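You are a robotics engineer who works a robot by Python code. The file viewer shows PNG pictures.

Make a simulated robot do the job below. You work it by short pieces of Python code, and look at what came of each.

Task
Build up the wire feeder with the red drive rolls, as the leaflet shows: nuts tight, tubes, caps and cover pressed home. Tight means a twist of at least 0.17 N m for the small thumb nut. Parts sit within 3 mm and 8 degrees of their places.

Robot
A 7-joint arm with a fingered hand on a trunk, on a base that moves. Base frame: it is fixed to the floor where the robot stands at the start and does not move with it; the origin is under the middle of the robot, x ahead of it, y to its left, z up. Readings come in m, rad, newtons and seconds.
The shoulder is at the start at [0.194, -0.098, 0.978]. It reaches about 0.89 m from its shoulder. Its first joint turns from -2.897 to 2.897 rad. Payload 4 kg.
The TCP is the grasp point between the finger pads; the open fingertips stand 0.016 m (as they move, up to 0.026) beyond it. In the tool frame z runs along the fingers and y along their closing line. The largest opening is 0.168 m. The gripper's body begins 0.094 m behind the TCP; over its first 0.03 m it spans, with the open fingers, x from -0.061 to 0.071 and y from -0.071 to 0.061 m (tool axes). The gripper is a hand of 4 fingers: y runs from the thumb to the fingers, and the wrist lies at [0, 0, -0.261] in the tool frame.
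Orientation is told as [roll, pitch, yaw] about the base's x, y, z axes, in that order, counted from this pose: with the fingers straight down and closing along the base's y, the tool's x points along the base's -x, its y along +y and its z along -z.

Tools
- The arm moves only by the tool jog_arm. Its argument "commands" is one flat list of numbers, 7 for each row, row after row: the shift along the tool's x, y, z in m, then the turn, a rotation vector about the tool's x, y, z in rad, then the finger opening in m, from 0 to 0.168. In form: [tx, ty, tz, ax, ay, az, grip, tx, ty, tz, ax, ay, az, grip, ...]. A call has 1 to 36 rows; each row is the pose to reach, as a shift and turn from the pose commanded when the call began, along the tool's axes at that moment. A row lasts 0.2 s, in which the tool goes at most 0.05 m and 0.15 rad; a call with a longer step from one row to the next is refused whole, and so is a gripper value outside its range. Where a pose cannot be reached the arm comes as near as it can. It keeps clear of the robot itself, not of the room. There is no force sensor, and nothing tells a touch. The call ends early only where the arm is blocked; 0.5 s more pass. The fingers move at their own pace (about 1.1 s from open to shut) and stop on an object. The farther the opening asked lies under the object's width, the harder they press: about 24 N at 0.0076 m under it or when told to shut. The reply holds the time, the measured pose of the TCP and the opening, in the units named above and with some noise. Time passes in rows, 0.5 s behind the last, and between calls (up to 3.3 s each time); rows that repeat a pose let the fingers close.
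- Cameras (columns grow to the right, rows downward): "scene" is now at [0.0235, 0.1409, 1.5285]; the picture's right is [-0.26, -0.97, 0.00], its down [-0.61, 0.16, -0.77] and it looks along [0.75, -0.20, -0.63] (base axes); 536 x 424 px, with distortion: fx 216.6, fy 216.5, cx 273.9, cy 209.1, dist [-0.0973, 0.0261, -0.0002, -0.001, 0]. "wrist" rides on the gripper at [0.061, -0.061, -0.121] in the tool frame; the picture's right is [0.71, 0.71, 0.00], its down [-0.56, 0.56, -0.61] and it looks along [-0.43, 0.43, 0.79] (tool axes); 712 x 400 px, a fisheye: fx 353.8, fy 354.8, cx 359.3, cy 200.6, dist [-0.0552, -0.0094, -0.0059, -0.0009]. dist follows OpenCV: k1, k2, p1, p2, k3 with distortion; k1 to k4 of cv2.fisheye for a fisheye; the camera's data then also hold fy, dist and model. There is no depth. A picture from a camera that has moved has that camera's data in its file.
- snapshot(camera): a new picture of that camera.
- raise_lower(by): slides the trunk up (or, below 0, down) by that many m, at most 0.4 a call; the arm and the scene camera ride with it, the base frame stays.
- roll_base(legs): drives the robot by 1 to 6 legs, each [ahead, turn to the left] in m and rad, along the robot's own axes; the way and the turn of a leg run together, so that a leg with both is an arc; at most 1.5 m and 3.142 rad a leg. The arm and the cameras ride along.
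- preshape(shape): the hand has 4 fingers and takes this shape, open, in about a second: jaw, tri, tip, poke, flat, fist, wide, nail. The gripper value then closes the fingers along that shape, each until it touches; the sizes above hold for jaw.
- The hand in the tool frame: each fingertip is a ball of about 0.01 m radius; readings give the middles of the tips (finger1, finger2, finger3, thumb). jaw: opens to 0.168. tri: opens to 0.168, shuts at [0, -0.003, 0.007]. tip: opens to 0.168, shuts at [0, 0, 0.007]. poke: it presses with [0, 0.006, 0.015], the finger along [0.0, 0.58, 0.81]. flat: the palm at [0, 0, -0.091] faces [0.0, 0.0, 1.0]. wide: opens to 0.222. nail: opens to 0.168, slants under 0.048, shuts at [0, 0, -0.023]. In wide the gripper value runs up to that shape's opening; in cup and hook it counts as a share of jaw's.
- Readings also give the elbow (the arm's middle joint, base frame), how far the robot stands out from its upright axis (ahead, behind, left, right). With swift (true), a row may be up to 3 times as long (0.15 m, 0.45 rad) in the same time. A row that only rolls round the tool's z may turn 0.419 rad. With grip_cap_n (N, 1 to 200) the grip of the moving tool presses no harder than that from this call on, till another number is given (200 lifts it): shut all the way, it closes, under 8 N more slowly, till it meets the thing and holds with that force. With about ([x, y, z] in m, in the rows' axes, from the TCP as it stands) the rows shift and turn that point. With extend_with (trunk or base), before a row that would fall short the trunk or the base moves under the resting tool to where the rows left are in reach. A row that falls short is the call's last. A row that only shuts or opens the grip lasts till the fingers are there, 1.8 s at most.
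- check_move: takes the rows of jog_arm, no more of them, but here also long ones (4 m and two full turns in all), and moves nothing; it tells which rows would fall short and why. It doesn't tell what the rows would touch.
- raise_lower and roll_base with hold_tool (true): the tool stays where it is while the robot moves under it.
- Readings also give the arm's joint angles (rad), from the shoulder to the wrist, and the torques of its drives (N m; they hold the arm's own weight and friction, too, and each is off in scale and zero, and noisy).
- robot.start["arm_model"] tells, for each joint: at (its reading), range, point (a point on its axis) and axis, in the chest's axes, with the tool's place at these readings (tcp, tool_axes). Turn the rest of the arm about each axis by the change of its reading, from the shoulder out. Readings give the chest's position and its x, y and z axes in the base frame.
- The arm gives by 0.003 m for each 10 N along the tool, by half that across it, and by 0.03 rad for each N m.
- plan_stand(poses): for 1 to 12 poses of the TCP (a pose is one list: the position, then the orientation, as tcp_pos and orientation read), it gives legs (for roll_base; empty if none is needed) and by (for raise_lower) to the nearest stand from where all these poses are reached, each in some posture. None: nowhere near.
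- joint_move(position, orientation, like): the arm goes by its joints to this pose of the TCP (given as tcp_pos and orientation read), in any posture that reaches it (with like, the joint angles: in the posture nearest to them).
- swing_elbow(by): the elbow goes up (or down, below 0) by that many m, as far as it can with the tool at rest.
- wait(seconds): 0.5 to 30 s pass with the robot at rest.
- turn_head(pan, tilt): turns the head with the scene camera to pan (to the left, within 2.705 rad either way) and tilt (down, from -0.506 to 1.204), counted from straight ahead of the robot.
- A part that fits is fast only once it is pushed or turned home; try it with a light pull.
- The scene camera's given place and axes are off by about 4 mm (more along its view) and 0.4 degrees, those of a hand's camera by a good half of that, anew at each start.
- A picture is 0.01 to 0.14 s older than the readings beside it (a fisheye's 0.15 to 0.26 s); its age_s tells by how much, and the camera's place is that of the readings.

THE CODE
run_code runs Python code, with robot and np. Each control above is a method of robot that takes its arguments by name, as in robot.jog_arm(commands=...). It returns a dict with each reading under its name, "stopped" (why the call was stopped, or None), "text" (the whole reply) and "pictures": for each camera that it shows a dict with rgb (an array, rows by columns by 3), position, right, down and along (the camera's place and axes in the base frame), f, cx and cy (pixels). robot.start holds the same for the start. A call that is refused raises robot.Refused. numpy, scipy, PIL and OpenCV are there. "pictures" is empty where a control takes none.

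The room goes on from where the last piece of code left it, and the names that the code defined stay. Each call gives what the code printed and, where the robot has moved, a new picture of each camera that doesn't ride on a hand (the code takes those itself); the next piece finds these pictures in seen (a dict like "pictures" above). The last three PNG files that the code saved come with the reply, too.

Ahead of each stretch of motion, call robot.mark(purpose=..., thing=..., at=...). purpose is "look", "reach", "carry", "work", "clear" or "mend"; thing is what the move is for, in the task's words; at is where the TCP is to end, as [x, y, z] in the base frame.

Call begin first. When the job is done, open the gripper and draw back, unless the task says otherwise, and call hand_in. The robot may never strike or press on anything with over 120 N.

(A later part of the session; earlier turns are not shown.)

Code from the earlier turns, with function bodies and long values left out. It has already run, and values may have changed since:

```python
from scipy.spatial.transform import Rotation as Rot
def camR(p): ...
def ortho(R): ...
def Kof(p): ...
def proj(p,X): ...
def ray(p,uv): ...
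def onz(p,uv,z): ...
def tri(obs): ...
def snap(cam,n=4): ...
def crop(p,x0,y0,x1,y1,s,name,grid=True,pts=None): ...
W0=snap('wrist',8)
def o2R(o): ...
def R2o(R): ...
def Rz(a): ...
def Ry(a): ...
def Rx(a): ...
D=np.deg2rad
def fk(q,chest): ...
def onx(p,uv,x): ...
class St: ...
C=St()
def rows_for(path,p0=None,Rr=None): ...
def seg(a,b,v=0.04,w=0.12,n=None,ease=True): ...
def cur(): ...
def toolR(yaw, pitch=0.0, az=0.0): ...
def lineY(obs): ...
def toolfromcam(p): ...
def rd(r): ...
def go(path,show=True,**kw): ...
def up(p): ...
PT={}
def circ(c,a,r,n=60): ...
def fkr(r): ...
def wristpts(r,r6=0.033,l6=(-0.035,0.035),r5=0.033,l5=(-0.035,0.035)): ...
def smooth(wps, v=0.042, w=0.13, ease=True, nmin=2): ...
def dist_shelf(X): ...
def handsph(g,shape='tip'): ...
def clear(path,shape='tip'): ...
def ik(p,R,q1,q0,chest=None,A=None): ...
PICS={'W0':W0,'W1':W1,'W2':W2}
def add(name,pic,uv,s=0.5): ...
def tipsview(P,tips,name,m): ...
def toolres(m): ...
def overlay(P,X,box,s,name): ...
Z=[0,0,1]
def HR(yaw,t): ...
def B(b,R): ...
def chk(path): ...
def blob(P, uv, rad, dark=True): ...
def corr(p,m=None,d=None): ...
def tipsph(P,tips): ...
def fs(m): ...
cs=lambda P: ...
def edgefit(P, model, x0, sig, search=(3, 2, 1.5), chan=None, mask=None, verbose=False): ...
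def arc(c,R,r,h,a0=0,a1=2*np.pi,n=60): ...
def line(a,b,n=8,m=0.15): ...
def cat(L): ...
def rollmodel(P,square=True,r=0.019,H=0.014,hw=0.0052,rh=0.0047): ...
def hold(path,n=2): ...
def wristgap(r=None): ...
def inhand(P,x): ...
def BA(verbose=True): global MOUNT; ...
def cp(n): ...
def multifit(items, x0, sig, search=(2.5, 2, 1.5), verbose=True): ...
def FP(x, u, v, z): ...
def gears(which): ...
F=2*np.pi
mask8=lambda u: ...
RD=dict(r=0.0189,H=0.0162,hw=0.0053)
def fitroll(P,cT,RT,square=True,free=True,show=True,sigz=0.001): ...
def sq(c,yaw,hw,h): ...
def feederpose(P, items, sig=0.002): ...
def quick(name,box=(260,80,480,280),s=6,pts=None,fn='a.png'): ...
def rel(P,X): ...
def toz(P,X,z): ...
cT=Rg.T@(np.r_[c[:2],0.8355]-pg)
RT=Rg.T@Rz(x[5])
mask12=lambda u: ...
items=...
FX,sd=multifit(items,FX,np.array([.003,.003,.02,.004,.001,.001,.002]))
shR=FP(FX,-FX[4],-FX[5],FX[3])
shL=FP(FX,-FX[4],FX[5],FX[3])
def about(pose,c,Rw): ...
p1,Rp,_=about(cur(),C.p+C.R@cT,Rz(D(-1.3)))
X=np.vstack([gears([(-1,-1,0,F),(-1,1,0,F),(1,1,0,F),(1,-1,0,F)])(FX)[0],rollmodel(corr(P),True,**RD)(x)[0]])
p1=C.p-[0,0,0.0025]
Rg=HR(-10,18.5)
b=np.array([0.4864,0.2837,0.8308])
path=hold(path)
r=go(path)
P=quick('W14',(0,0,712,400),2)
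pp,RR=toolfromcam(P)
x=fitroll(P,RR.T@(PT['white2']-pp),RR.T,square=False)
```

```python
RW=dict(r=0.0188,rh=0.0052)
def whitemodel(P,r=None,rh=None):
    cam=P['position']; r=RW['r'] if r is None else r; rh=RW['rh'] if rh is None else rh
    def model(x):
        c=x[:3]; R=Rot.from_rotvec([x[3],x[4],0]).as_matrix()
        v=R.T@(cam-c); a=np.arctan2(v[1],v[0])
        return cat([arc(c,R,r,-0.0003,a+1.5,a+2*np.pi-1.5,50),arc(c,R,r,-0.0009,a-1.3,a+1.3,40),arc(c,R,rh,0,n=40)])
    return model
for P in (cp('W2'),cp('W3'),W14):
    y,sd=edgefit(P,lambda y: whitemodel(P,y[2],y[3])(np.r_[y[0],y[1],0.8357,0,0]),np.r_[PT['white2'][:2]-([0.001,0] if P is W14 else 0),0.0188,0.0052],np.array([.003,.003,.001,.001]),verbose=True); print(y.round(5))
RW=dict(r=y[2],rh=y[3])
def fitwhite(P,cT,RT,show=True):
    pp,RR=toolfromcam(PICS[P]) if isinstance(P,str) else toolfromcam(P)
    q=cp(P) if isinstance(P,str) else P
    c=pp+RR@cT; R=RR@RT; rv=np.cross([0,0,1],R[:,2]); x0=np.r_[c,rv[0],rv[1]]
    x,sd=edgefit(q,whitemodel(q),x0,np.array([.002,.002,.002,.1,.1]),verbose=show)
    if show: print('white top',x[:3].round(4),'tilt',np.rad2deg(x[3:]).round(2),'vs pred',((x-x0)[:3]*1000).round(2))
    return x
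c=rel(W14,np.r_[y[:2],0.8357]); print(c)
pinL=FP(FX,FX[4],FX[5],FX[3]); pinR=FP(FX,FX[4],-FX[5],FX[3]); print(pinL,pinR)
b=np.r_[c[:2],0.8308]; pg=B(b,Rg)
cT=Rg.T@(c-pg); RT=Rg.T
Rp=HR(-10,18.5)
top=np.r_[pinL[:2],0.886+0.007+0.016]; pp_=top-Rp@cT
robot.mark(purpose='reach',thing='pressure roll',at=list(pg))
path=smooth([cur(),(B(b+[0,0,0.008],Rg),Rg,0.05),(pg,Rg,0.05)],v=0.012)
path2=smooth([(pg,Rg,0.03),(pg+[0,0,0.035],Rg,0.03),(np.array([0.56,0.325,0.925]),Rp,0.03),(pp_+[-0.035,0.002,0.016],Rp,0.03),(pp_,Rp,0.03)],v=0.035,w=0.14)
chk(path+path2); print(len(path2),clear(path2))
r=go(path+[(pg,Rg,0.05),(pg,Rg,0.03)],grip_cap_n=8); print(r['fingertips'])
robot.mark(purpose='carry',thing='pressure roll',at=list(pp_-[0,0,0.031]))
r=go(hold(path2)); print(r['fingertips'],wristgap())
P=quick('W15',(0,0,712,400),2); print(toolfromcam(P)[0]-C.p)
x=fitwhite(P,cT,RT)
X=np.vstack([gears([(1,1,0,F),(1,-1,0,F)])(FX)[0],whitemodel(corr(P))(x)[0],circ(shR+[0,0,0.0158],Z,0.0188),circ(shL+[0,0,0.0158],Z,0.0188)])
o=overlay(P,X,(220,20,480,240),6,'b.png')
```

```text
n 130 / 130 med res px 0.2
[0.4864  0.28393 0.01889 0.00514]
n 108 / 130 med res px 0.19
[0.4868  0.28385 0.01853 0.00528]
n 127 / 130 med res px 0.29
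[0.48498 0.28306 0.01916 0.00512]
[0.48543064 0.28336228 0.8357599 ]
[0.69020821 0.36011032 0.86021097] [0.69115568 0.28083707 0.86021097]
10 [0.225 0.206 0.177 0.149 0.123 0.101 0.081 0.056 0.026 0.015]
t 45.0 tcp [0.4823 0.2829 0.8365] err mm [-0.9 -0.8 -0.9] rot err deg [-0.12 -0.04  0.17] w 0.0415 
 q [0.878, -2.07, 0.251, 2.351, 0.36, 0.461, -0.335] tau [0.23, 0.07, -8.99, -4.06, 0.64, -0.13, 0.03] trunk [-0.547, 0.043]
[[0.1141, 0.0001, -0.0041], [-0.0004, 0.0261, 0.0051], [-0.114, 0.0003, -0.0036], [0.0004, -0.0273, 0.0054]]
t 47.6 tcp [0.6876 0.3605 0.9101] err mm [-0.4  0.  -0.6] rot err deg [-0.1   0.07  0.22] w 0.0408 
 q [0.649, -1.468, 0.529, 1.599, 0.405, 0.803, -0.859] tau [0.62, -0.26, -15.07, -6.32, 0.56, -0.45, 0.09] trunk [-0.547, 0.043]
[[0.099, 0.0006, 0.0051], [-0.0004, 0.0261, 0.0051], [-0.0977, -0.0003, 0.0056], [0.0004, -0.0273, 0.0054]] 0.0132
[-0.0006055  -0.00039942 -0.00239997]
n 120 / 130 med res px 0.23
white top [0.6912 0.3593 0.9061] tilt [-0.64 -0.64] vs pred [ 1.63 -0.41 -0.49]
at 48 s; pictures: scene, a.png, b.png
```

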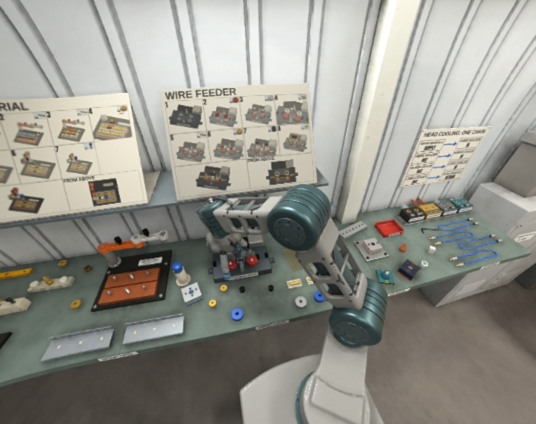

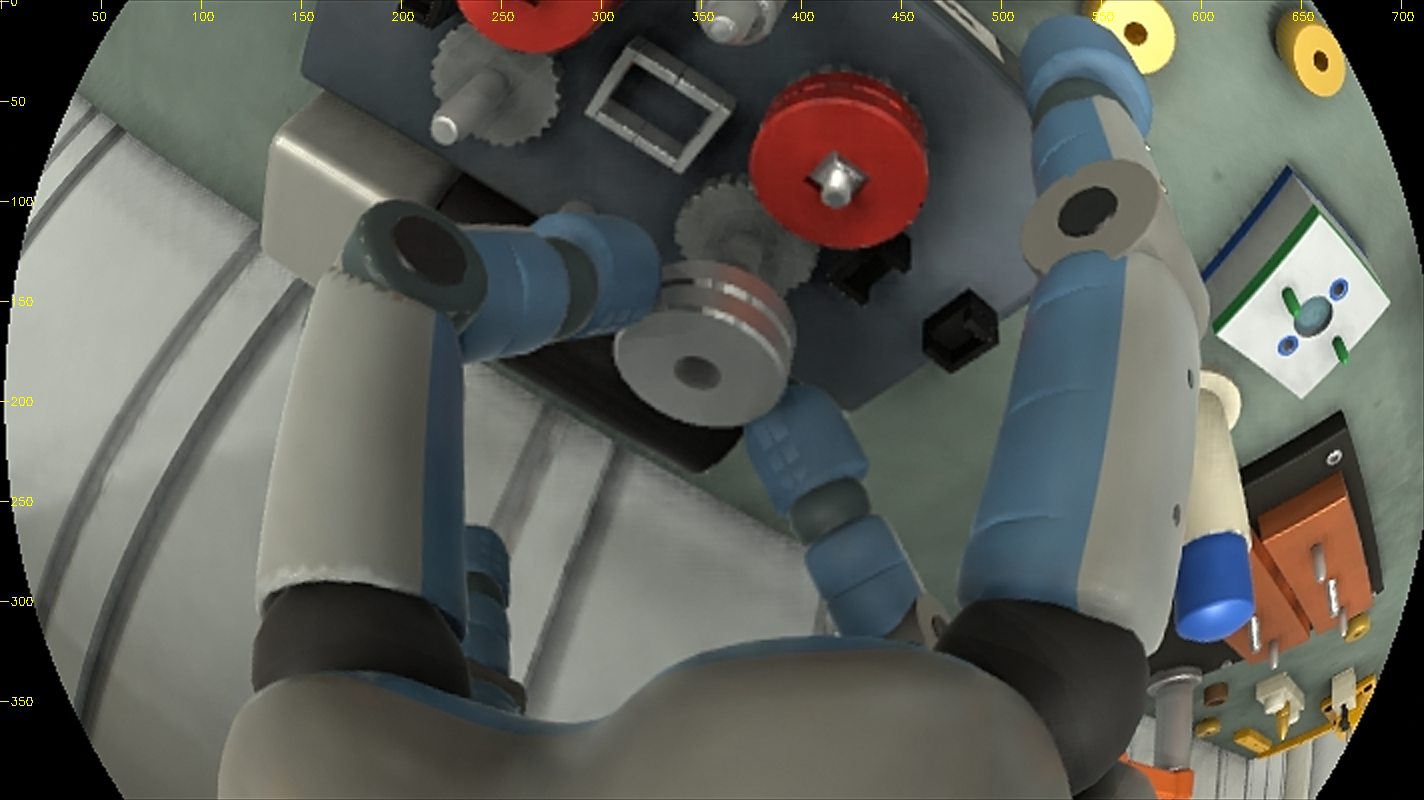

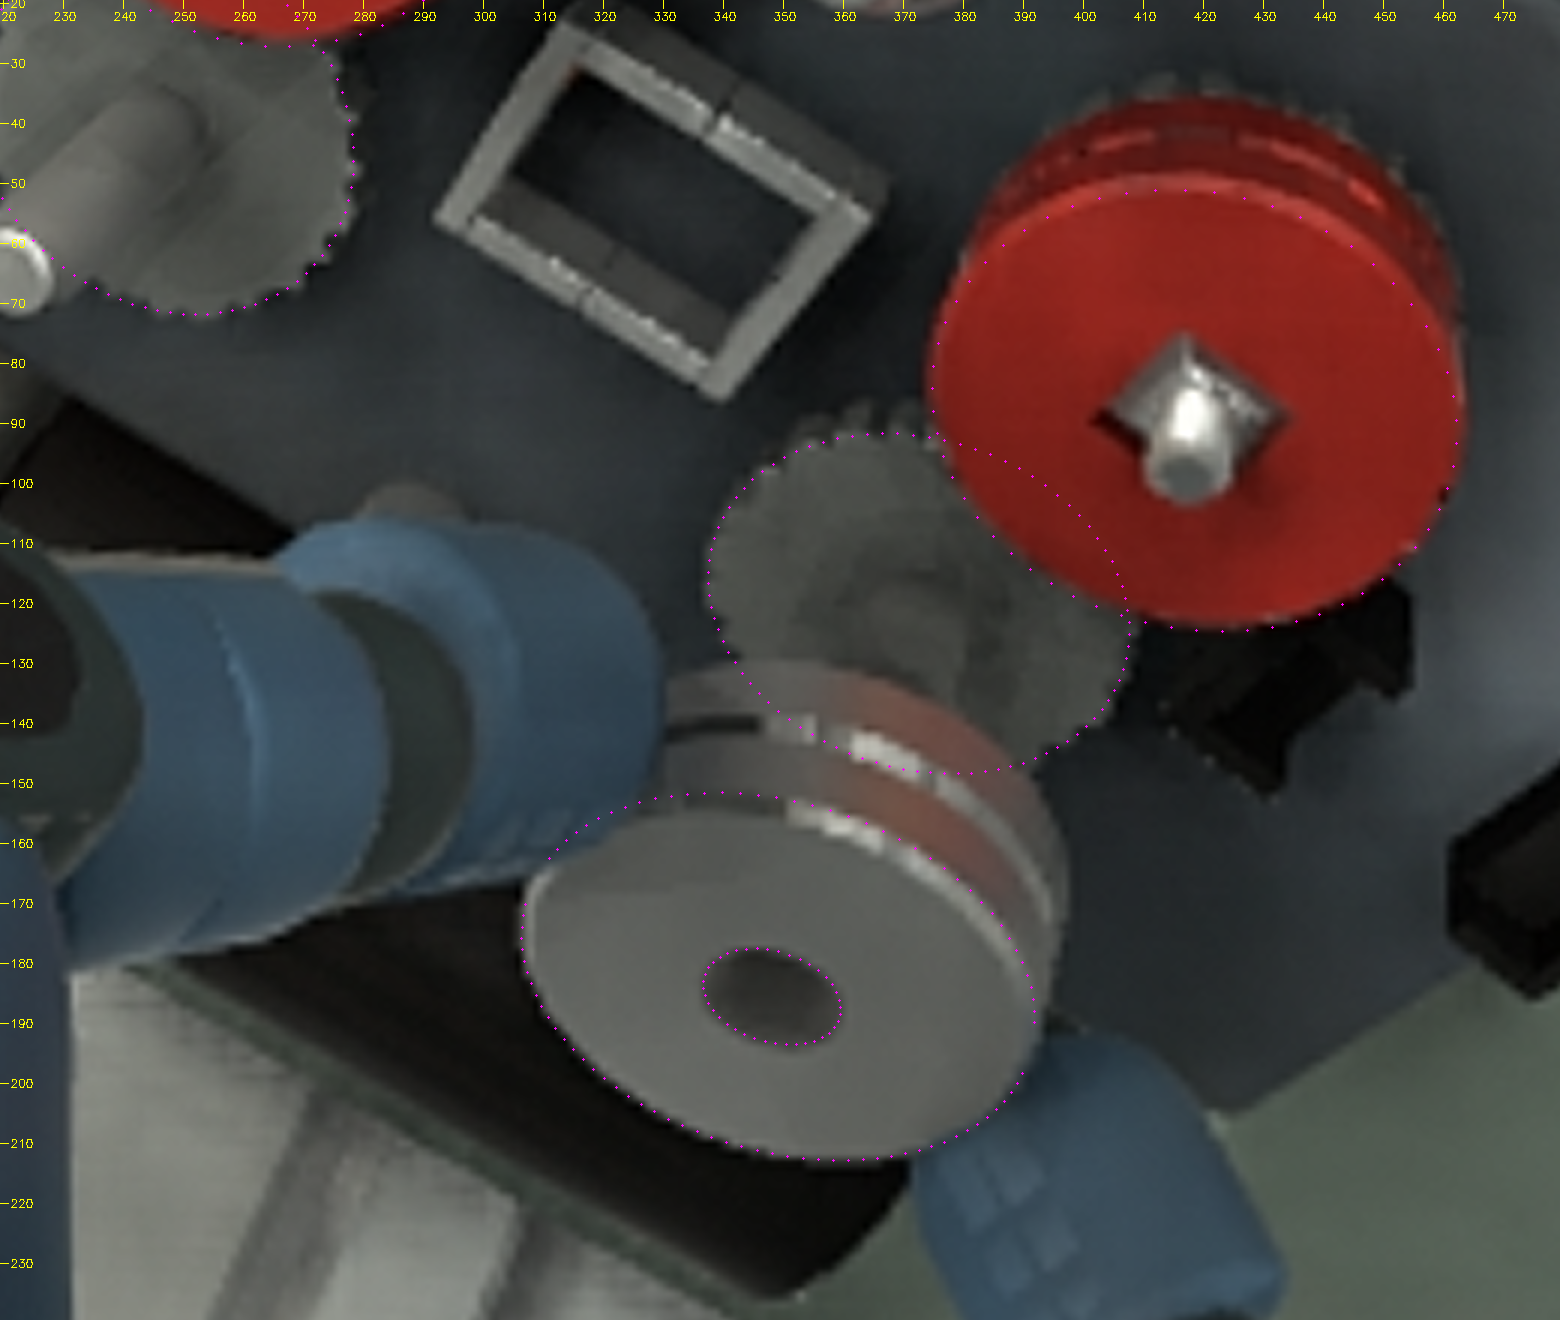

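```python
PICS['W15']=W15
for k,uv,s in [('shaftL',(417.2,98),.5),('sock2',(365.3,55.5),.5),('sock3',(338.8,87),.5),('sock4',(291.3,55.7),.5),('sock1',(313.7,22.5),.7),('pinR',(221,65.3),.5)]: add(k,'W15',uv,s)
for k,uv,rad,pn in [('nut1',(567.5,16.5),9,'W15'),('nut2',(660,30.5),7,'W15')]:
    u=blob(PICS[pn],uv,rad); print(k,pn,u.round(1),proj(corr(PICS[pn]),PT[k]).round(1)); add(k,pn,u,0.5)
BA(False)
mask15=lambda u: (np.hypot(u[:,0]-351,(u[:,1]-172)*1.05)>48)&(np.hypot(u[:,0]-419,u[:,1]-80)>49)&((u[:,0]>300)|((u[:,1]>29)&(u[:,0]>233)))
items=[(cp('W15'),gears([(1,1,0,F),(1,-1,0,F)]),mask15),(cp('W8'),gears([(-1,-1,0,F),(-1,1,0,F),(1,1,0,F)]),mask8),(cp('W12'),gears([(-1,1,0,F),(1,-1,0,F),(1,1,0,F)]),mask12),(cp('W1'),gears([(-1,-1,0,F),(-1,1,0,F),(1,1,0,F),(1,-1,0,F)]),None)]
FX,sd=multifit(items,FX,np.array([.003,.003,.02,.004,.001,.001,.002])); print(FX.round(4),np.rad2deg(FX[2]))
def upd():
    global shR,shL,pinL,pinR
    shR=FP(FX,-FX[4],-FX[5],FX[3]); shL=FP(FX,-FX[4],FX[5],FX[3]); pinL=FP(FX,FX[4],FX[5],FX[3]); pinR=FP(FX,FX[4],-FX[5],FX[3])
upd(); print(pinL,PT['pinL'],pinR,PT['pinR'],shL,PT['shaftL'])
RD['rh']=0.0051
x=fitroll('W15',cT,RT,square=False); x2=fitwhite('W15',cT,RT)
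q=cp('W15'); xs,sd=edgefit(q,rollmodel(q,True,**RD),np.r_[shL+[0,0,0.016],0,0,FX[2]],np.array([.003,.003,.003,.01,.01,.1])); print('seated red by the same outline',xs[:3].round(4),(xs[:3]-shL).round(4))
```

```text
nut1 W15 [567.4  16.3] [[568.2  16.8]]
nut2 W15 [660.   30.1] [[659.9  31. ]]
mount [ 1.99 -0.25 -1.79  0.34  4.29 -4.3 ] sd [0.26 0.62 0.63 1.24 1.02 1.14] rms 0.71 [ 0.8  1.6 -0.7  1.6  0.7 -0.7 -0.5 -0.6  0.3  0.2  0.  -0.2 -2.1]
W0 [ 0.12 -0.35  0.02 -0.76 -0.47 -0.27]
W1 [-0.29  0.94 -0.01  0.77  0.3   4.05]
W2 [ 0.17 -0.47  1.29  0.48 -1.84 -3.6 ]
W3 [ 0.75  1.04  1.11 -3.52 -1.82  8.94]
W6 [ 0.63  0.19  0.38  1.46 -0.65 -0.99]
W8 [-0.88 -0.63 -0.84 -0.23  0.18  0.18]
W12 [ 0.15 -0.23  0.02 -0.21  0.06  0.09]
W11 [ 0.05  0.38  0.11 -0.72  0.39 -0.9 ]
W15 [-0.05  0.16  0.04  0.16  0.07 -0.37]
 res nut1 W6 [-1.3  2.1]
 res blue1 W11 [-1.3 -0.4]
n [67, 156, 83, 350] med 0.315
[0.6702 0.3202 0.0115 0.8602 0.0203 0.0396 0.0188] 0.661043589375038
[0.69006393 0.36000757 0.86018693] [0.68918718 0.36026652 0.88504836] [0.69097771 0.2808089  0.86018693] [0.69083137 0.28103574 0.88503473] [0.64948937 0.35953943 0.86018693] [0.64899264 0.35958291 0.88326079]
n 121 / 126 med res px 0.22
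roll top [0.6907 0.3593 0.9068] tilt,yaw [-0.54 -0.84 -0.05] vs pred [ 1.13 -0.43  0.17]
n 119 / 130 med res px 0.22
white top [0.691  0.3594 0.9064] tilt [-0.67 -0.46] vs pred [ 1.35 -0.32 -0.23]
seated red by the same outline [0.6494 0.3592 0.8774] [-0.0001 -0.0003  0.0172]
at 48 s; pictures: none, as the robot has not moved
```

```python
p1=C.p+[-0.0007,0.0008,0]
path=[(p1-[0,0,dz],Rp,0.03) for dz in(0.002,0.005,0.008,0.012,0.017,0.023,0.028)]
chk(path)
r=go(hold(path,1)); print(r['fingertips'],wristgap())
P=quick('W16',fn=None); print(toolfromcam(P)[0]-C.p)
x=fitroll(P,cT,RT,square=False)
X=np.vstack([gears([(1,1,0,F),(1,-1,0,F)])(FX)[0],rollmodel(corr(P),False,**RD)(x)[0],circ(shL+[0,0,0.0158],Z,0.0188)])
o=overlay(P,X,(220,20,480,240),6,'b.png')
```

```text
t 49.4 tcp [0.6856 0.3617 0.8822] err mm [-1.7  0.4 -0.5] rot err deg [-0.02 -0.12  0.32] w 0.0402 
 q [0.658, -1.475, 0.576, 1.627, 0.375, 0.733, -0.82] tau [1.88, 0.78, -14.28, -5.09, 1.04, 0.19, 0.1] trunk [-0.547, 0.043]
[[0.099, 0.0006, 0.0051], [0.0008, 0.027, 0.0052], [-0.0977, -0.0003, 0.0056], [0.0002, -0.026, 0.0045]] 0.0187
[-1.31526898e-04  7.40189410e-05 -1.57447348e-03]
n 100 / 126 med res px 0.25
roll top [0.6908 0.3606 0.8798] tilt,yaw [ 0.38 -0.77  0.22] vs pred [ 1.39 -0.36  0.4 ]
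at 49 s; pictures: scene, b.png
```

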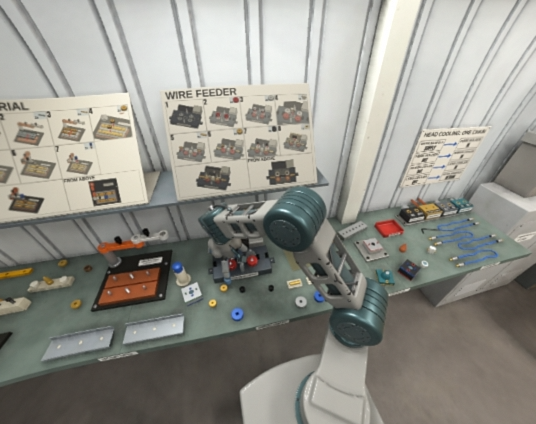

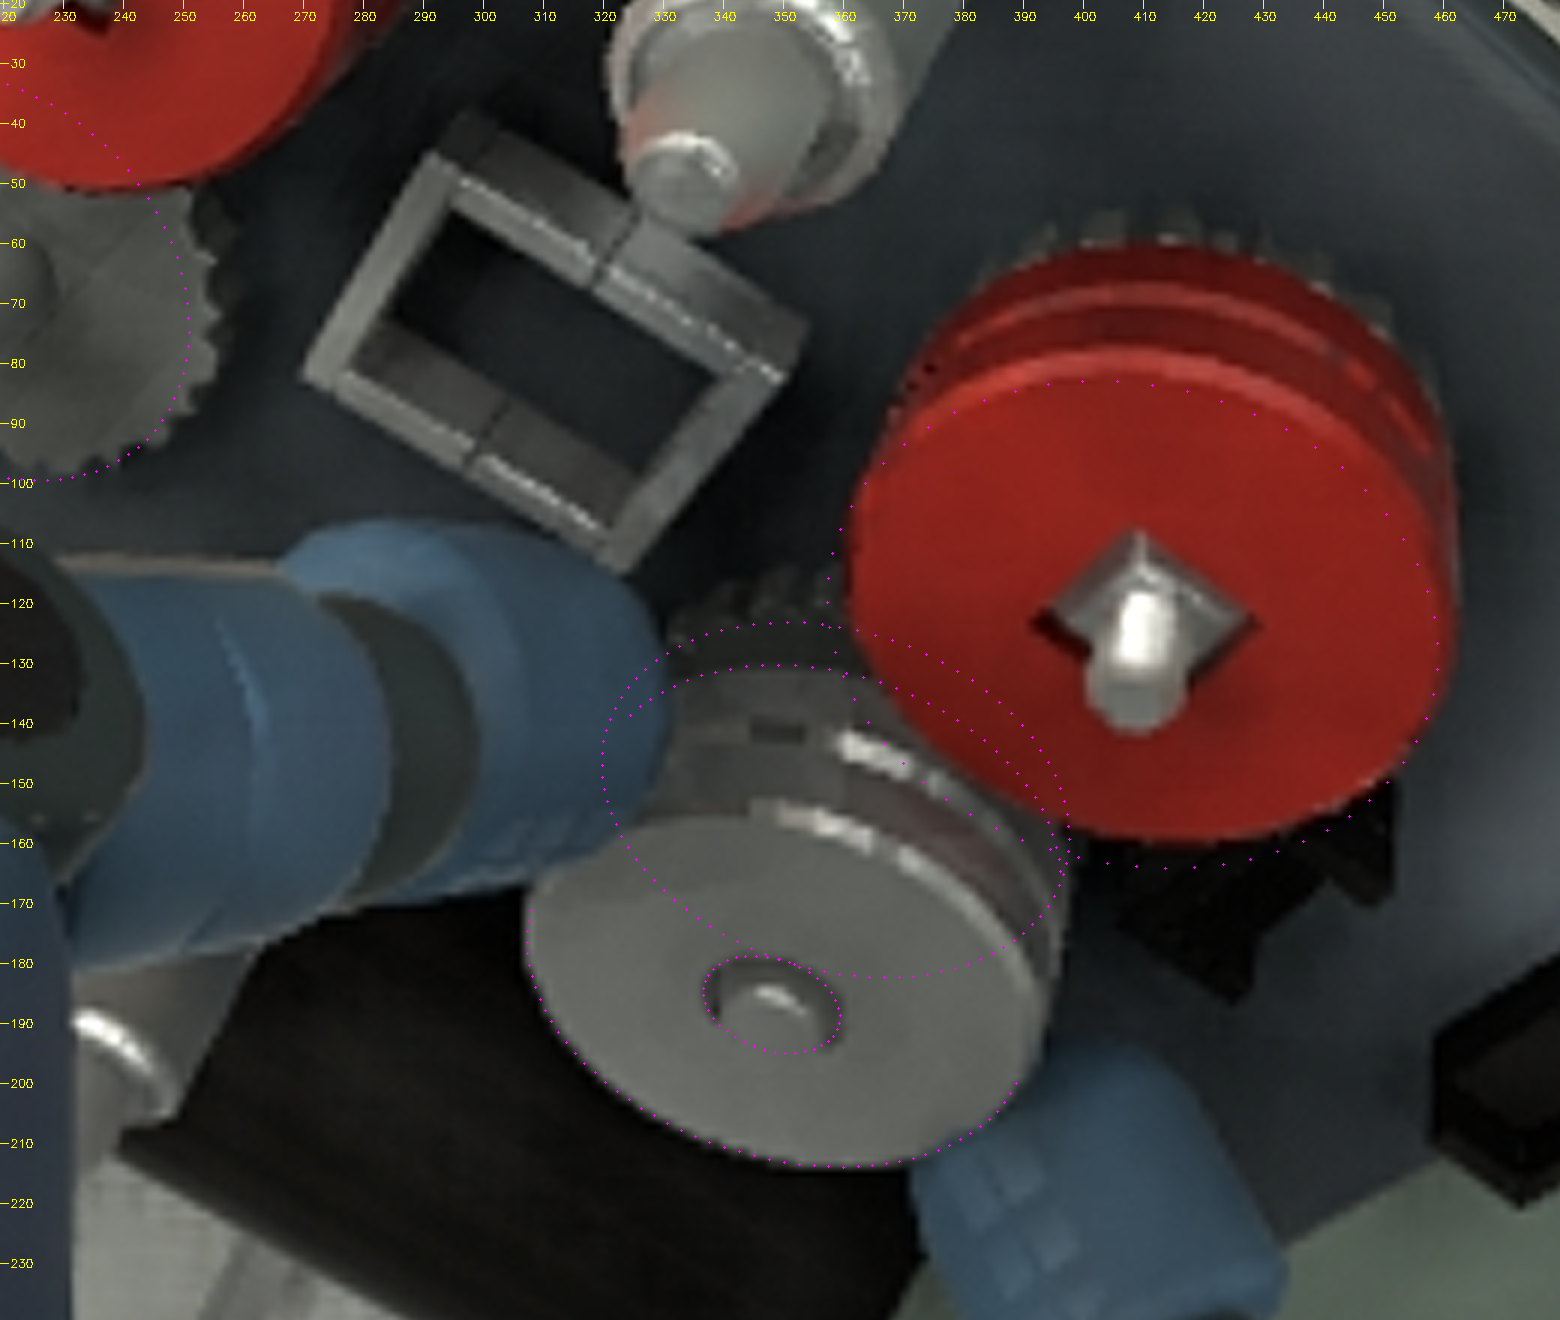

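```python
p1=C.p-[0,0,0.003]
r=go([(p1,Rp,0.03)]*2+[(p1,Rp,0.047)],show=False)
robot.mark(purpose='clear',thing='pressure roll',at=list(p1+[0,0,0.05]))
print(r['fingertips'],r['width'],r['tcp_pos'])
w1=onz(cp('W0'),[blob(W0,(289.7,99),7)],0.8357)[0]; print(w1)
Rg=HR(10,18.5); b=np.r_[w1[:2],0.8308]
path=[cur()]+smooth([cur(),(p1+[-0.004,0.0007,0.022],Rp,0.047),(p1+[-0.025,0.002,0.056],Rp,0.049),(np.array([0.56,0.24,0.93]),HR(2,18.5),0.05),(B(b+[0,0,0.022],Rg),Rg,0.05)],v=0.04)
path=hold(path); print(len(path),clear(path).min()); chk(path)
robot.mark(purpose='reach',thing='second pressure roll',at=list(B(b,Rg)))
r=go(path); print(r['fingertips'])
P=quick('W17',(0,0,712,400),2)
pp,RR=toolfromcam(P); print(pp-C.p)
y,sd=edgefit(P,lambda y: whitemodel(P,y[2],y[3])(np.r_[y[0],y[1],0.8357,0,0]),np.r_[w1[:2],0.019,0.0052],np.array([.003,.003,.0005,.0005]),search=(4,2,1.5),verbose=True); print(y.round(5))
o=overlay(P,whitemodel(P,y[2],y[3])(np.r_[y[0],y[1],0.8357,0,0])[0],(280,80,440,240),6,'b.png')
```

```text
[[0.0994, 0.0002, 0.0035], [0.0, 0.0301, 0.0053], [-0.0986, 0.0002, 0.0043], [-0.0003, -0.0298, 0.0055]] 0.0469 [0.6871, 0.3621, 0.8789]
[0.47149282 0.14030693 0.8357    ]
14 0.02
t 53.8 tcp [0.4694 0.1416 0.8575] err mm [ 0.1  1.7 -1.9] rot err deg [-0.04 -0.07 -0.11] w 0.0494 
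 q [1.607, -2.122, 0.075, 2.471, 0.126, 0.293, -1.239] tau [0.1, 0.57, -7.97, -4.95, 0.37, -0.28, 0.06] trunk [-0.547, 0.043]
[[0.1239, 0.0, -0.0123], [0.0002, 0.0344, 0.0066], [-0.1246, 0.0004, -0.0118], [0.0004, -0.0336, 0.0069]]
[ 0.0014124  -0.00106451 -0.00240964]
n 113 / 130 med res px 0.21
[0.47144 0.13895 0.01855 0.00519]
at 54 s; pictures: scene, a.png, b.png
```

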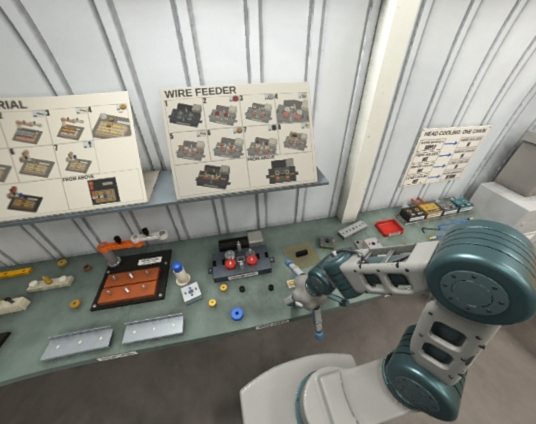

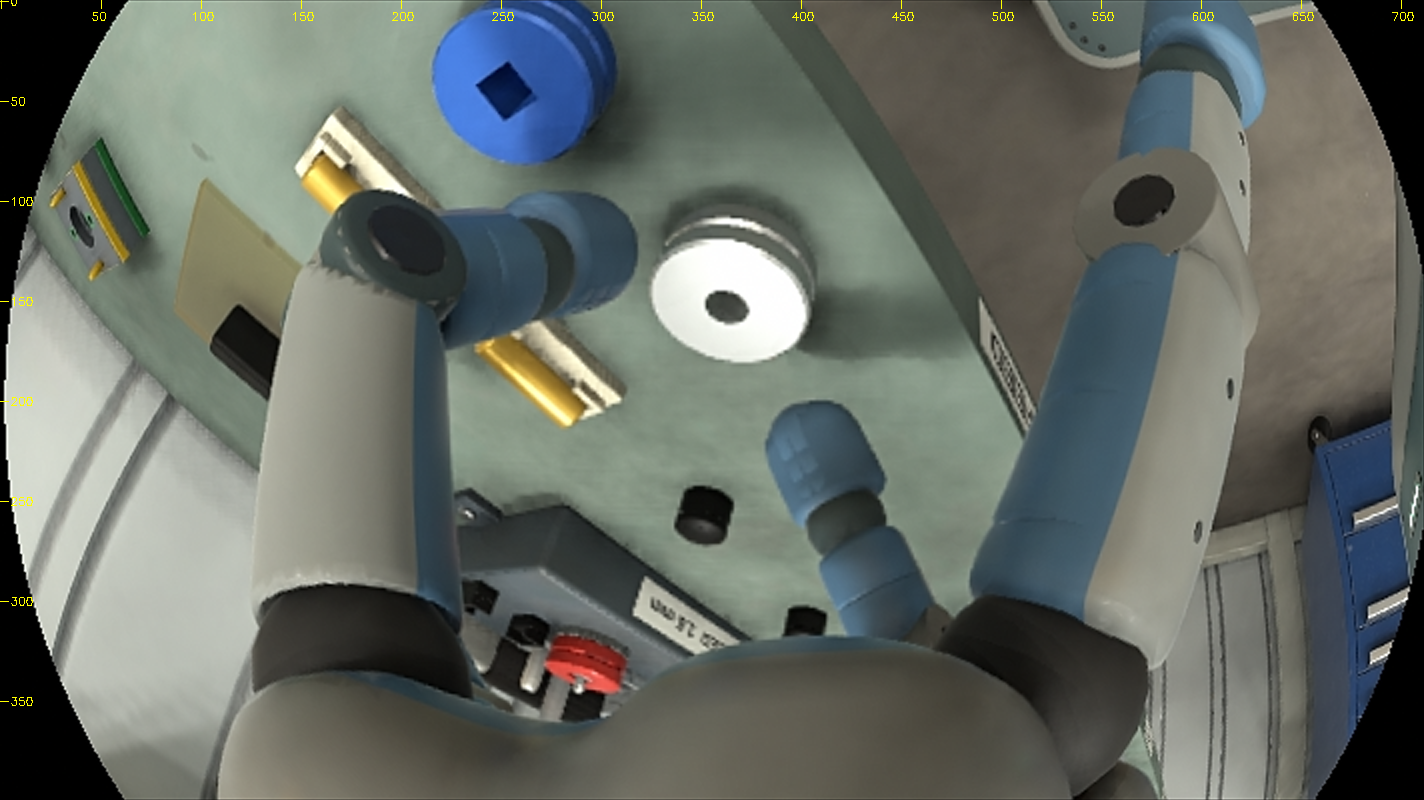

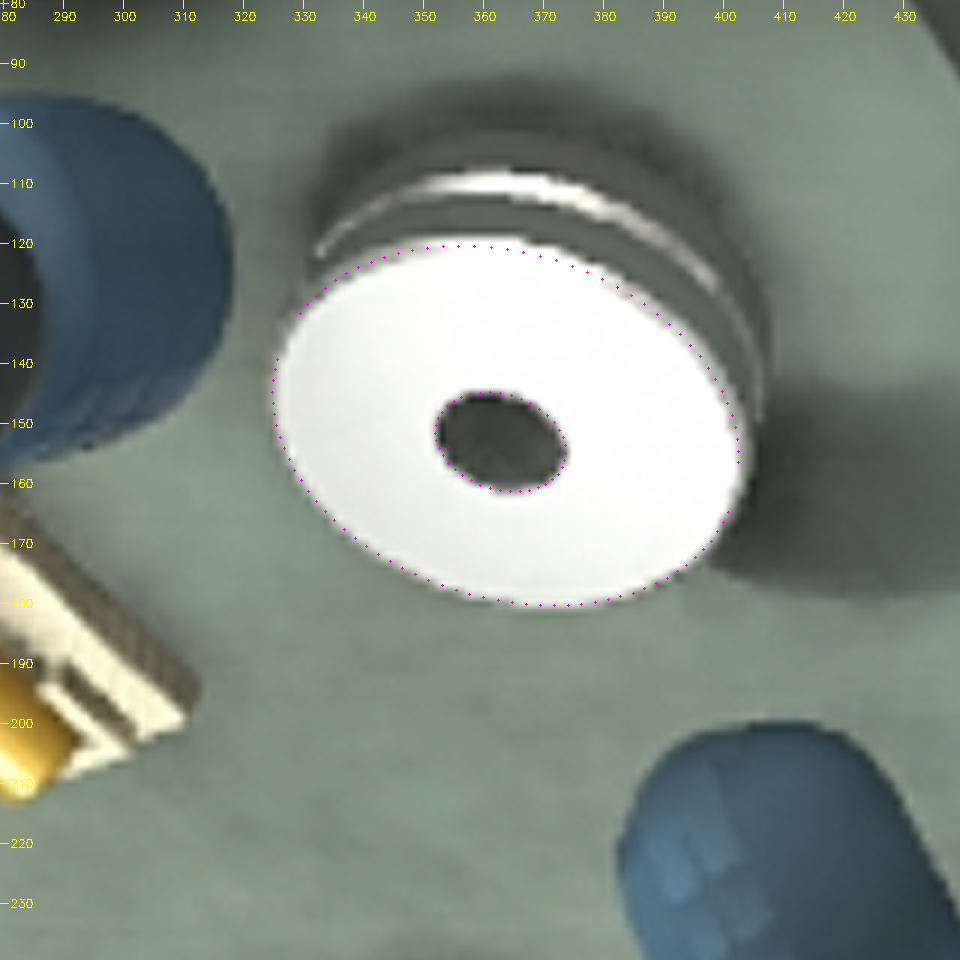

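```python
for PP,w in((W14,PT['white2']),(W17,w1)):
    pp,RR=toolfromcam(PP); x=fitroll(PP,RR.T@(w-pp),RR.T,square=False); print('rel',rel(PP,x[:3]).round(4))
c=rel(W17,toz(W17,x[:3],0.8345)); print(c)
b=np.r_[c[:2],0.8312]; pg=B(b,Rg)
cT=Rg.T@(np.r_[c[:2],0.8366]-pg); RT=Rg.T
Rp=HR(10,18.5)
top=np.r_[pinR[:2],0.886+0.007+0.016]; pp_=top-Rp@cT
robot.mark(purpose='reach',thing='second pressure roll',at=list(pg))
path=smooth([cur(),(B(b+[0,0,0.008],Rg),Rg,0.05),(pg,Rg,0.05)],v=0.012)
path2=smooth([(pg,Rg,0.03),(pg+[0,0,0.035],Rg,0.03),(np.array([0.56,0.21,0.925]),Rp,0.03),(pp_+[-0.035,-0.012,0.016],Rp,0.03),(pp_,Rp,0.03)],v=0.035,w=0.14)
chk(path+path2); print(len(path2),clear(path2))
r=go(path+[(pg,Rg,0.05),(pg,Rg,0.03)],grip_cap_n=8); print(r['fingertips'])
robot.mark(purpose='carry',thing='second pressure roll',at=list(pp_-[0,0,0.031]))
r=go(hold(path2)); print(r['fingertips'],wristgap())
P=quick('W18',(0,0,712,400),2); print(toolfromcam(P)[0]-C.p)
x=fitroll(P,cT,RT,square=False)
X=np.vstack([gears([(1,-1,0,F)])(FX)[0],rollmodel(corr(P),False,**RD)(x)[0],circ(shR+[0,0,0.0158],Z,0.0188),circ(shL+[0,0,0.0158],Z,0.0188),circ(pinL+[0,0,0.0158],Z,0.0188)])
o=overlay(P,X,(280,40,540,260),6,'b.png')
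```

```text
n 111 / 126 med res px 0.2
roll top [0.485  0.2831 0.836 ] tilt,yaw [ 0.27 -0.31 -0.02] vs pred [-1.37 -0.52  0.33]
rel [0.4855 0.2834 0.8361]
n 124 / 126 med res px 0.21
roll top [0.472  0.1394 0.835 ] tilt,yaw [ 0.51 -0.11 -0.55] vs pred [ 0.48 -0.95 -0.73]
rel [0.4706 0.1404 0.8374]
[0.47090566 0.14072333 0.83690964]
11 [0.238 0.217 0.19  0.164 0.139 0.117 0.097 0.079 0.054 0.026 0.014]
t 55.3 tcp [0.4683 0.1411 0.8385] err mm [-0.4  0.8  0.7] rot err deg [-0.04 -0.07 -0.22] w 0.0347 
 q [1.655, -2.155, 0.161, 2.457, 0.119, 0.22, -1.241] tau [0.23, -0.38, -7.81, -4.02, 0.22, -0.14, 0.04] trunk [-0.547, 0.043]
[[0.1239, 0.0, -0.0123], [0.0005, 0.0276, 0.0071], [-0.1246, 0.0004, -0.0118], [0.0, -0.0265, 0.0075]]
t 58.1 tcp [0.6892 0.2791 0.9085] err mm [ 0.4 -1.3 -1.7] rot err deg [ 0.03  0.17 -0.13] w 0.0372 
 q [1.052, -1.641, 0.496, 1.63, 0.187, 0.717, -1.255] tau [0.87, -0.21, -15.03, -6.55, 0.46, -0.57, 0.07] trunk [-0.547, 0.043]
[[0.0979, -0.0004, 0.0054], [-0.0003, 0.0269, 0.0058], [-0.0975, 0.0, 0.0051], [-0.0003, -0.0261, 0.0064]] 0.0125
[ 0.00051073 -0.00121061 -0.00216412]
n 121 / 126 med res px 0.27
roll top [0.691  0.28   0.9061] tilt,yaw [-1.12 -0.52 -1.42] vs pred [-0.53  0.36 -0.74]
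at 58 s; pictures: scene, a.png, b.png
```

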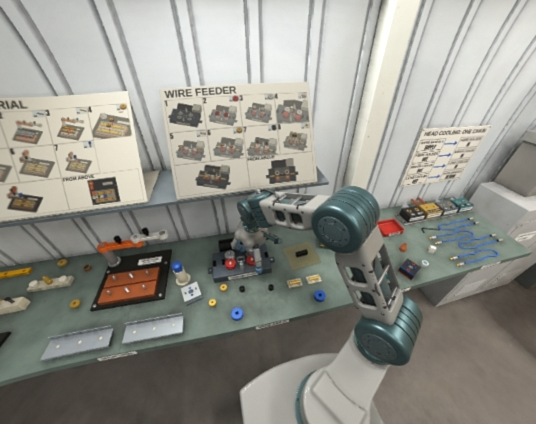

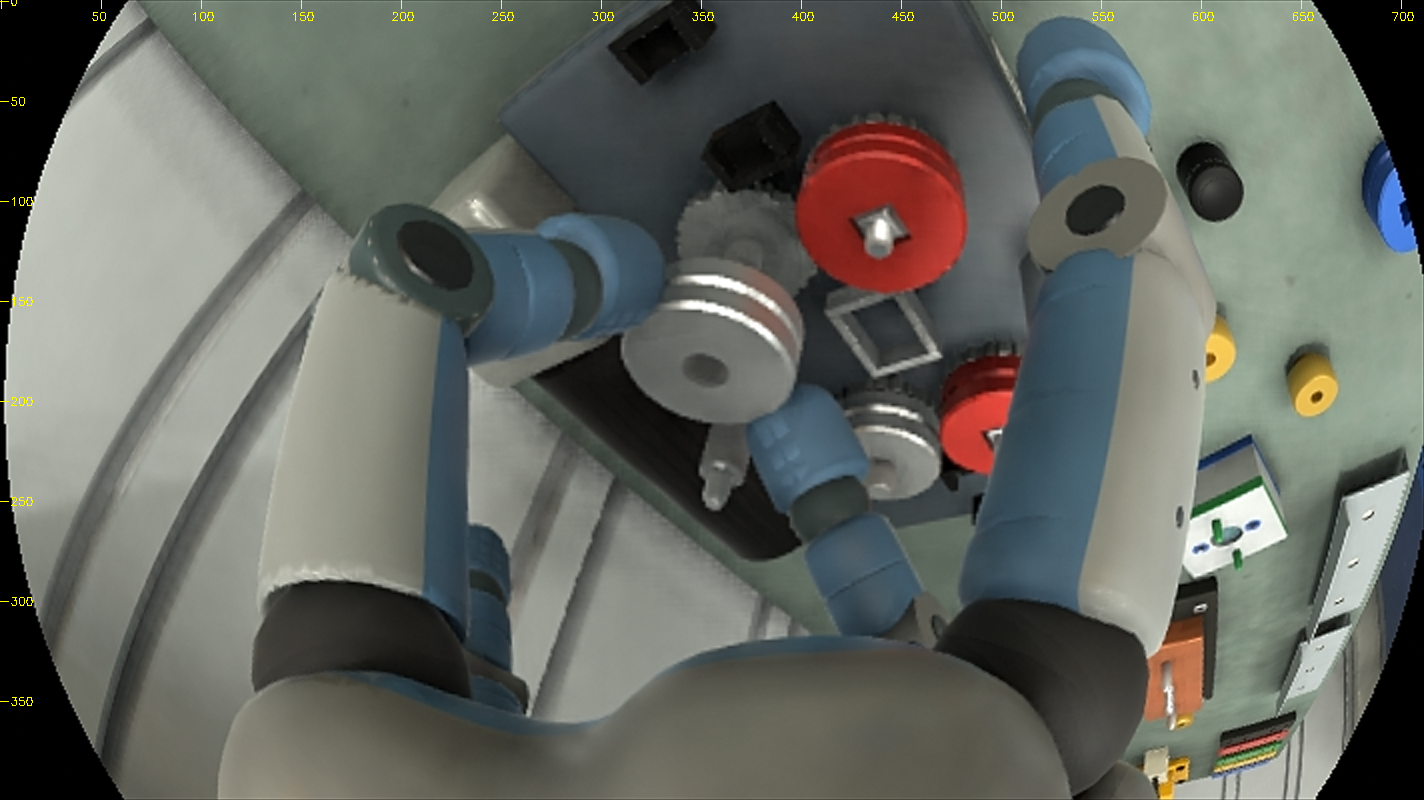

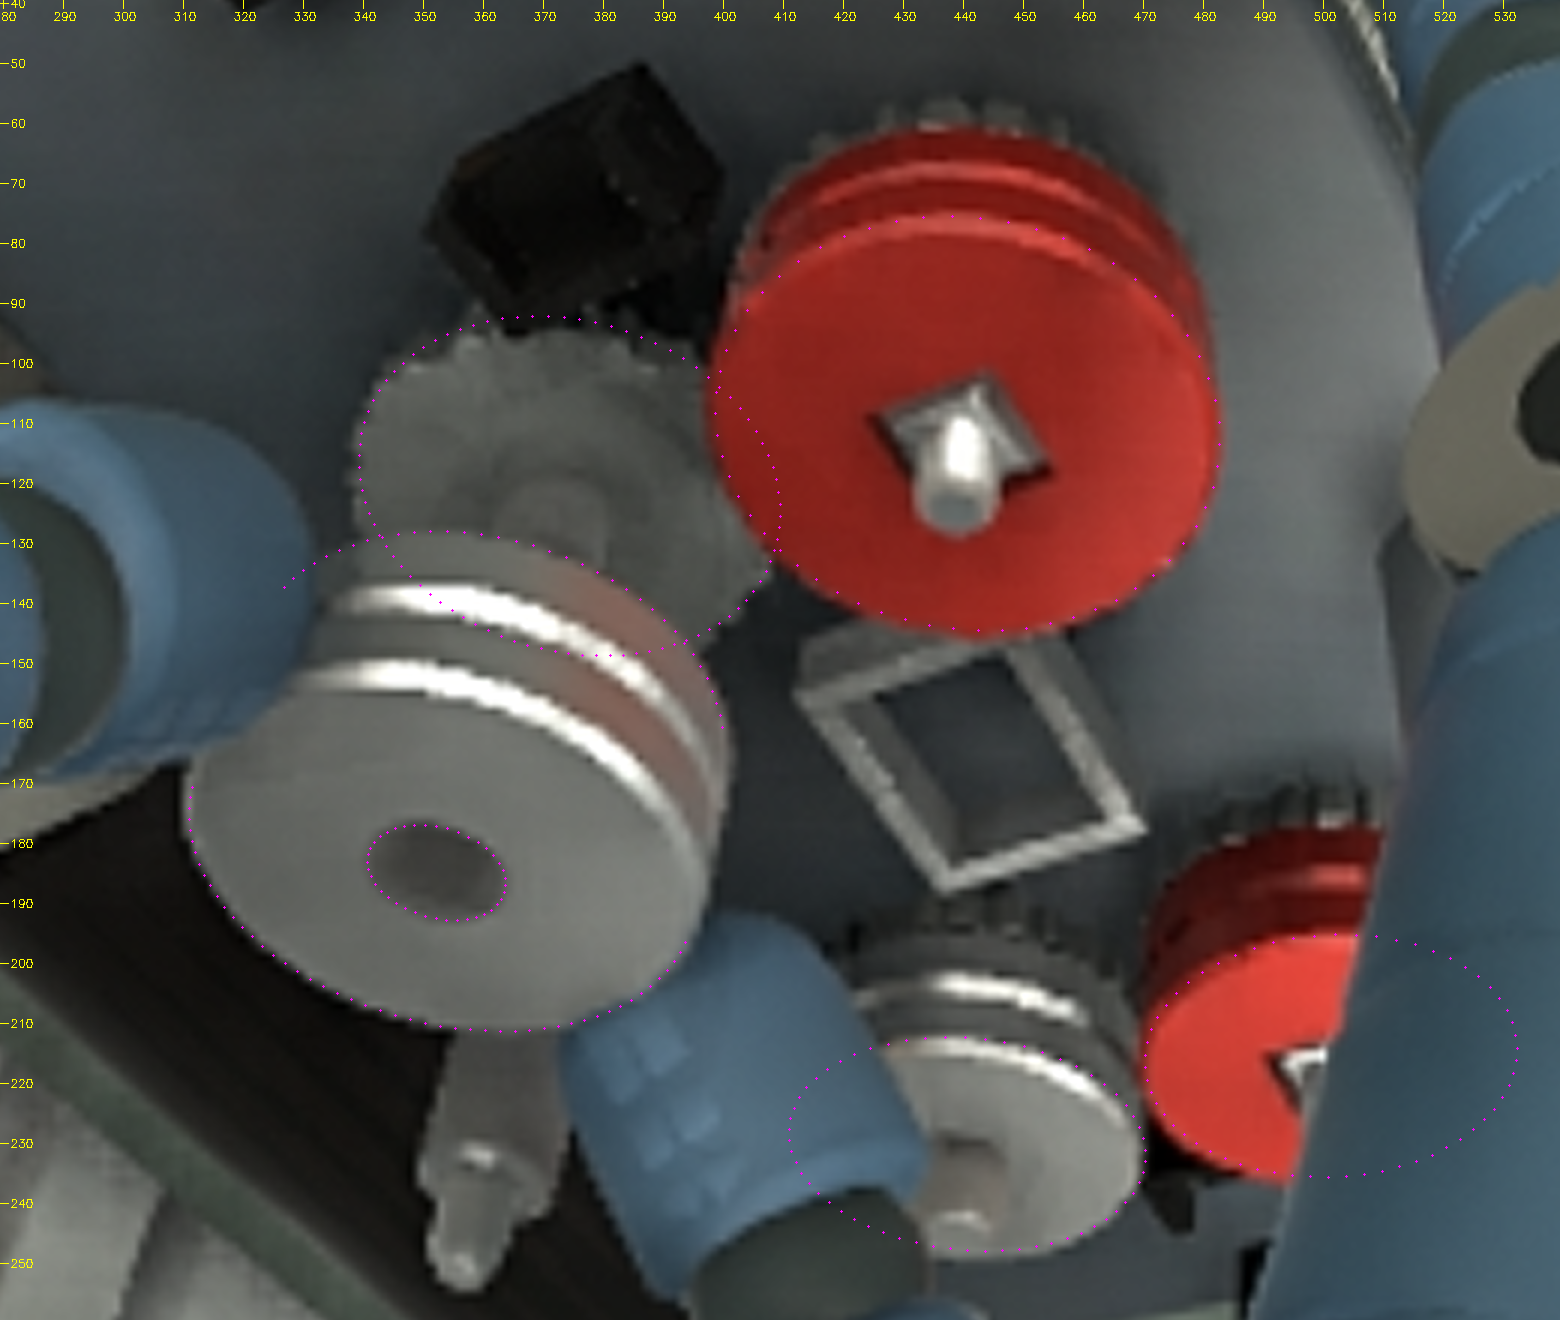

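```python
PICS['W18']=W18
for k,uv,s in [('shaftR',(438.7,124),.5),('sock2',(470.9,178),.5),('sock3',(436.7,188.9),.5),('sock4',(411.3,155.3),.5),('postB',(357,252),.6),('postBsh',(361,237),.6)]: add(k,'W18',uv,s)
u=blob(W18,(657,198),5); add('nut2','W18',u,0.5)
BA(False)
mask18=lambda u: (np.hypot(u[:,0]-355,(u[:,1]-170)*1.05)>48)&(np.hypot(u[:,0]-440,u[:,1]-104)>47)
items=[(cp('W18'),gears([(1,-1,0,F)]),mask18),(cp('W15'),gears([(1,1,0,F),(1,-1,0,F)]),mask15),(cp('W8'),gears([(-1,-1,0,F),(-1,1,0,F),(1,1,0,F)]),mask8),(cp('W12'),gears([(-1,1,0,F),(1,-1,0,F),(1,1,0,F)]),mask12),(cp('W1'),gears([(-1,-1,0,F),(-1,1,0,F),(1,1,0,F),(1,-1,0,F)]),None)]
FX,sd=multifit(items,FX,np.array([.003,.003,.02,.004,.001,.001,.002])); print(FX.round(4),np.rad2deg(FX[2])); upd()
x1,sd=multifit([(cp('W18'),lambda x:arc(np.r_[x,FX[3]],np.eye(3),FX[6],0,n=120),mask18)],pinR[:2],np.array([.003,.003])); print(pinR,x1,PT['pinR'])
x=fitroll('W18',cT,RT,square=False)
q=cp('W18'); xs,sd=edgefit(q,rollmodel(q,True,**RD),np.r_[shR+[0,0,0.016],0,0,FX[2]],np.array([.003,.003,.003,.01,.01,.1])); print('seated red',(xs[:3]-shR).round(4))
```

```text
mount [ 2.06 -0.04 -2.03  0.38  4.25 -4.82] sd [0.26 0.61 0.61 1.21 1.   1.11] rms 0.72 [ 1.   1.5 -0.8  1.5  0.7 -0.9 -0.6 -0.7  0.2  0.  -0.1 -0.3 -2.2]
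W0 [ 0.13 -0.37  0.08 -0.7  -0.57 -0.31]
W1 [-0.31  0.97  0.09  0.83  0.26  4.1 ]
W2 [ 0.29 -0.5   1.36  0.65 -1.87 -3.67]
W3 [ 0.83  0.98  1.17 -3.29 -1.89  9.01]
W6 [ 0.7   0.18  0.44  1.55 -0.68 -1.05]
W8 [-0.76 -0.6  -0.71 -0.2   0.18  0.21]
W12 [ 0.28 -0.13  0.18 -0.23 -0.    0.16]
W11 [ 0.06  0.34  0.12 -0.65  0.36 -0.92]
W15 [ 0.09  0.25  0.19  0.14  0.06 -0.26]
W18 [-0.49 -0.15 -0.62 -0.27  0.01 -0.12]
 res nut1 W6 [-1.3  2.1]
 res blue1 W11 [-1.3 -0.4]
n [37, 68, 156, 84, 351] med 0.322
[0.6703 0.3203 0.0125 0.8606 0.0203 0.0396 0.0188] 0.7134849178402137
n [54] med 0.469
[0.69115774 0.28095563 0.86056508] [0.69150513 0.2810952 ] [0.6909691  0.28115427 0.88541079]
n 122 / 126 med res px 0.27
roll top [0.6904 0.2799 0.9057] tilt,yaw [-1.1  -0.6  -7.62] vs pred [-1.11  0.29 -1.15]
seated red [-0.0006  0.0002  0.017 ]
at 58 s; pictures: none, as the robot has not moved
```

```python
p1=C.p+[0.0006,0.0012,0]
path=[(p1-[0,0,dz],Rp,0.03) for dz in(0.0015,0.0045,0.008,0.012,0.017,0.023,0.0285)]
chk(path)
r=go(hold(path,1)); print(r['fingertips'],wristgap())
P=quick('W19',fn=None); print(toolfromcam(P)[0]-C.p)
x=fitroll(P,cT,RT,square=False)
X=np.vstack([gears([(1,-1,0,F)])(FX)[0],rollmodel(corr(P),False,**RD)(x)[0],circ(shR+[0,0,0.0158],Z,0.0188)])
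o=overlay(P,X,(280,40,540,260),6,'b.png')
for t in (12,15,18,22):
    Rq=toolR(D(-45),D(t),D(-45)); 
    pth=smooth([(np.array([0.6,0.2,0.95]),Rp,0.05),(B([0.551,-0.485,0.848],Rq),Rq,0.04)])
    print(t,robot.check_move(commands=rows_for([(np.array([0.6,0.2,0.95]),Rp,0.05)]+pth))['text'].split('\n')[0])
```

```text
t 60.1 tcp [0.6886 0.2813 0.8819] err mm [-0.8 -0.3  0.2] rot err deg [ 0.   -0.01 -0.26] w 0.0374 
 q [1.049, -1.644, 0.546, 1.655, 0.18, 0.642, -1.234] tau [-0.04, -1.06, -14.56, -5.62, -0.28, -0.07, 0.04] trunk [-0.547, 0.043]
[[0.0979, -0.0004, 0.0054], [-0.0005, 0.0264, 0.0069], [-0.0975, 0.0, 0.0051], [-0.0003, -0.0261, 0.0064]] 0.0189
[ 0.00058117 -0.00015289 -0.00183972]
n 99 / 126 med res px 0.27
roll top [0.6924 0.2823 0.8775] tilt,yaw [-0.21 -1.72 -0.37] vs pred [ 0.23  0.41 -1.13]
12 every row is in reach
15 every row is in reach
18 every row is in reach
22 every row is in reach
at 60 s; pictures: scene, b.png
```

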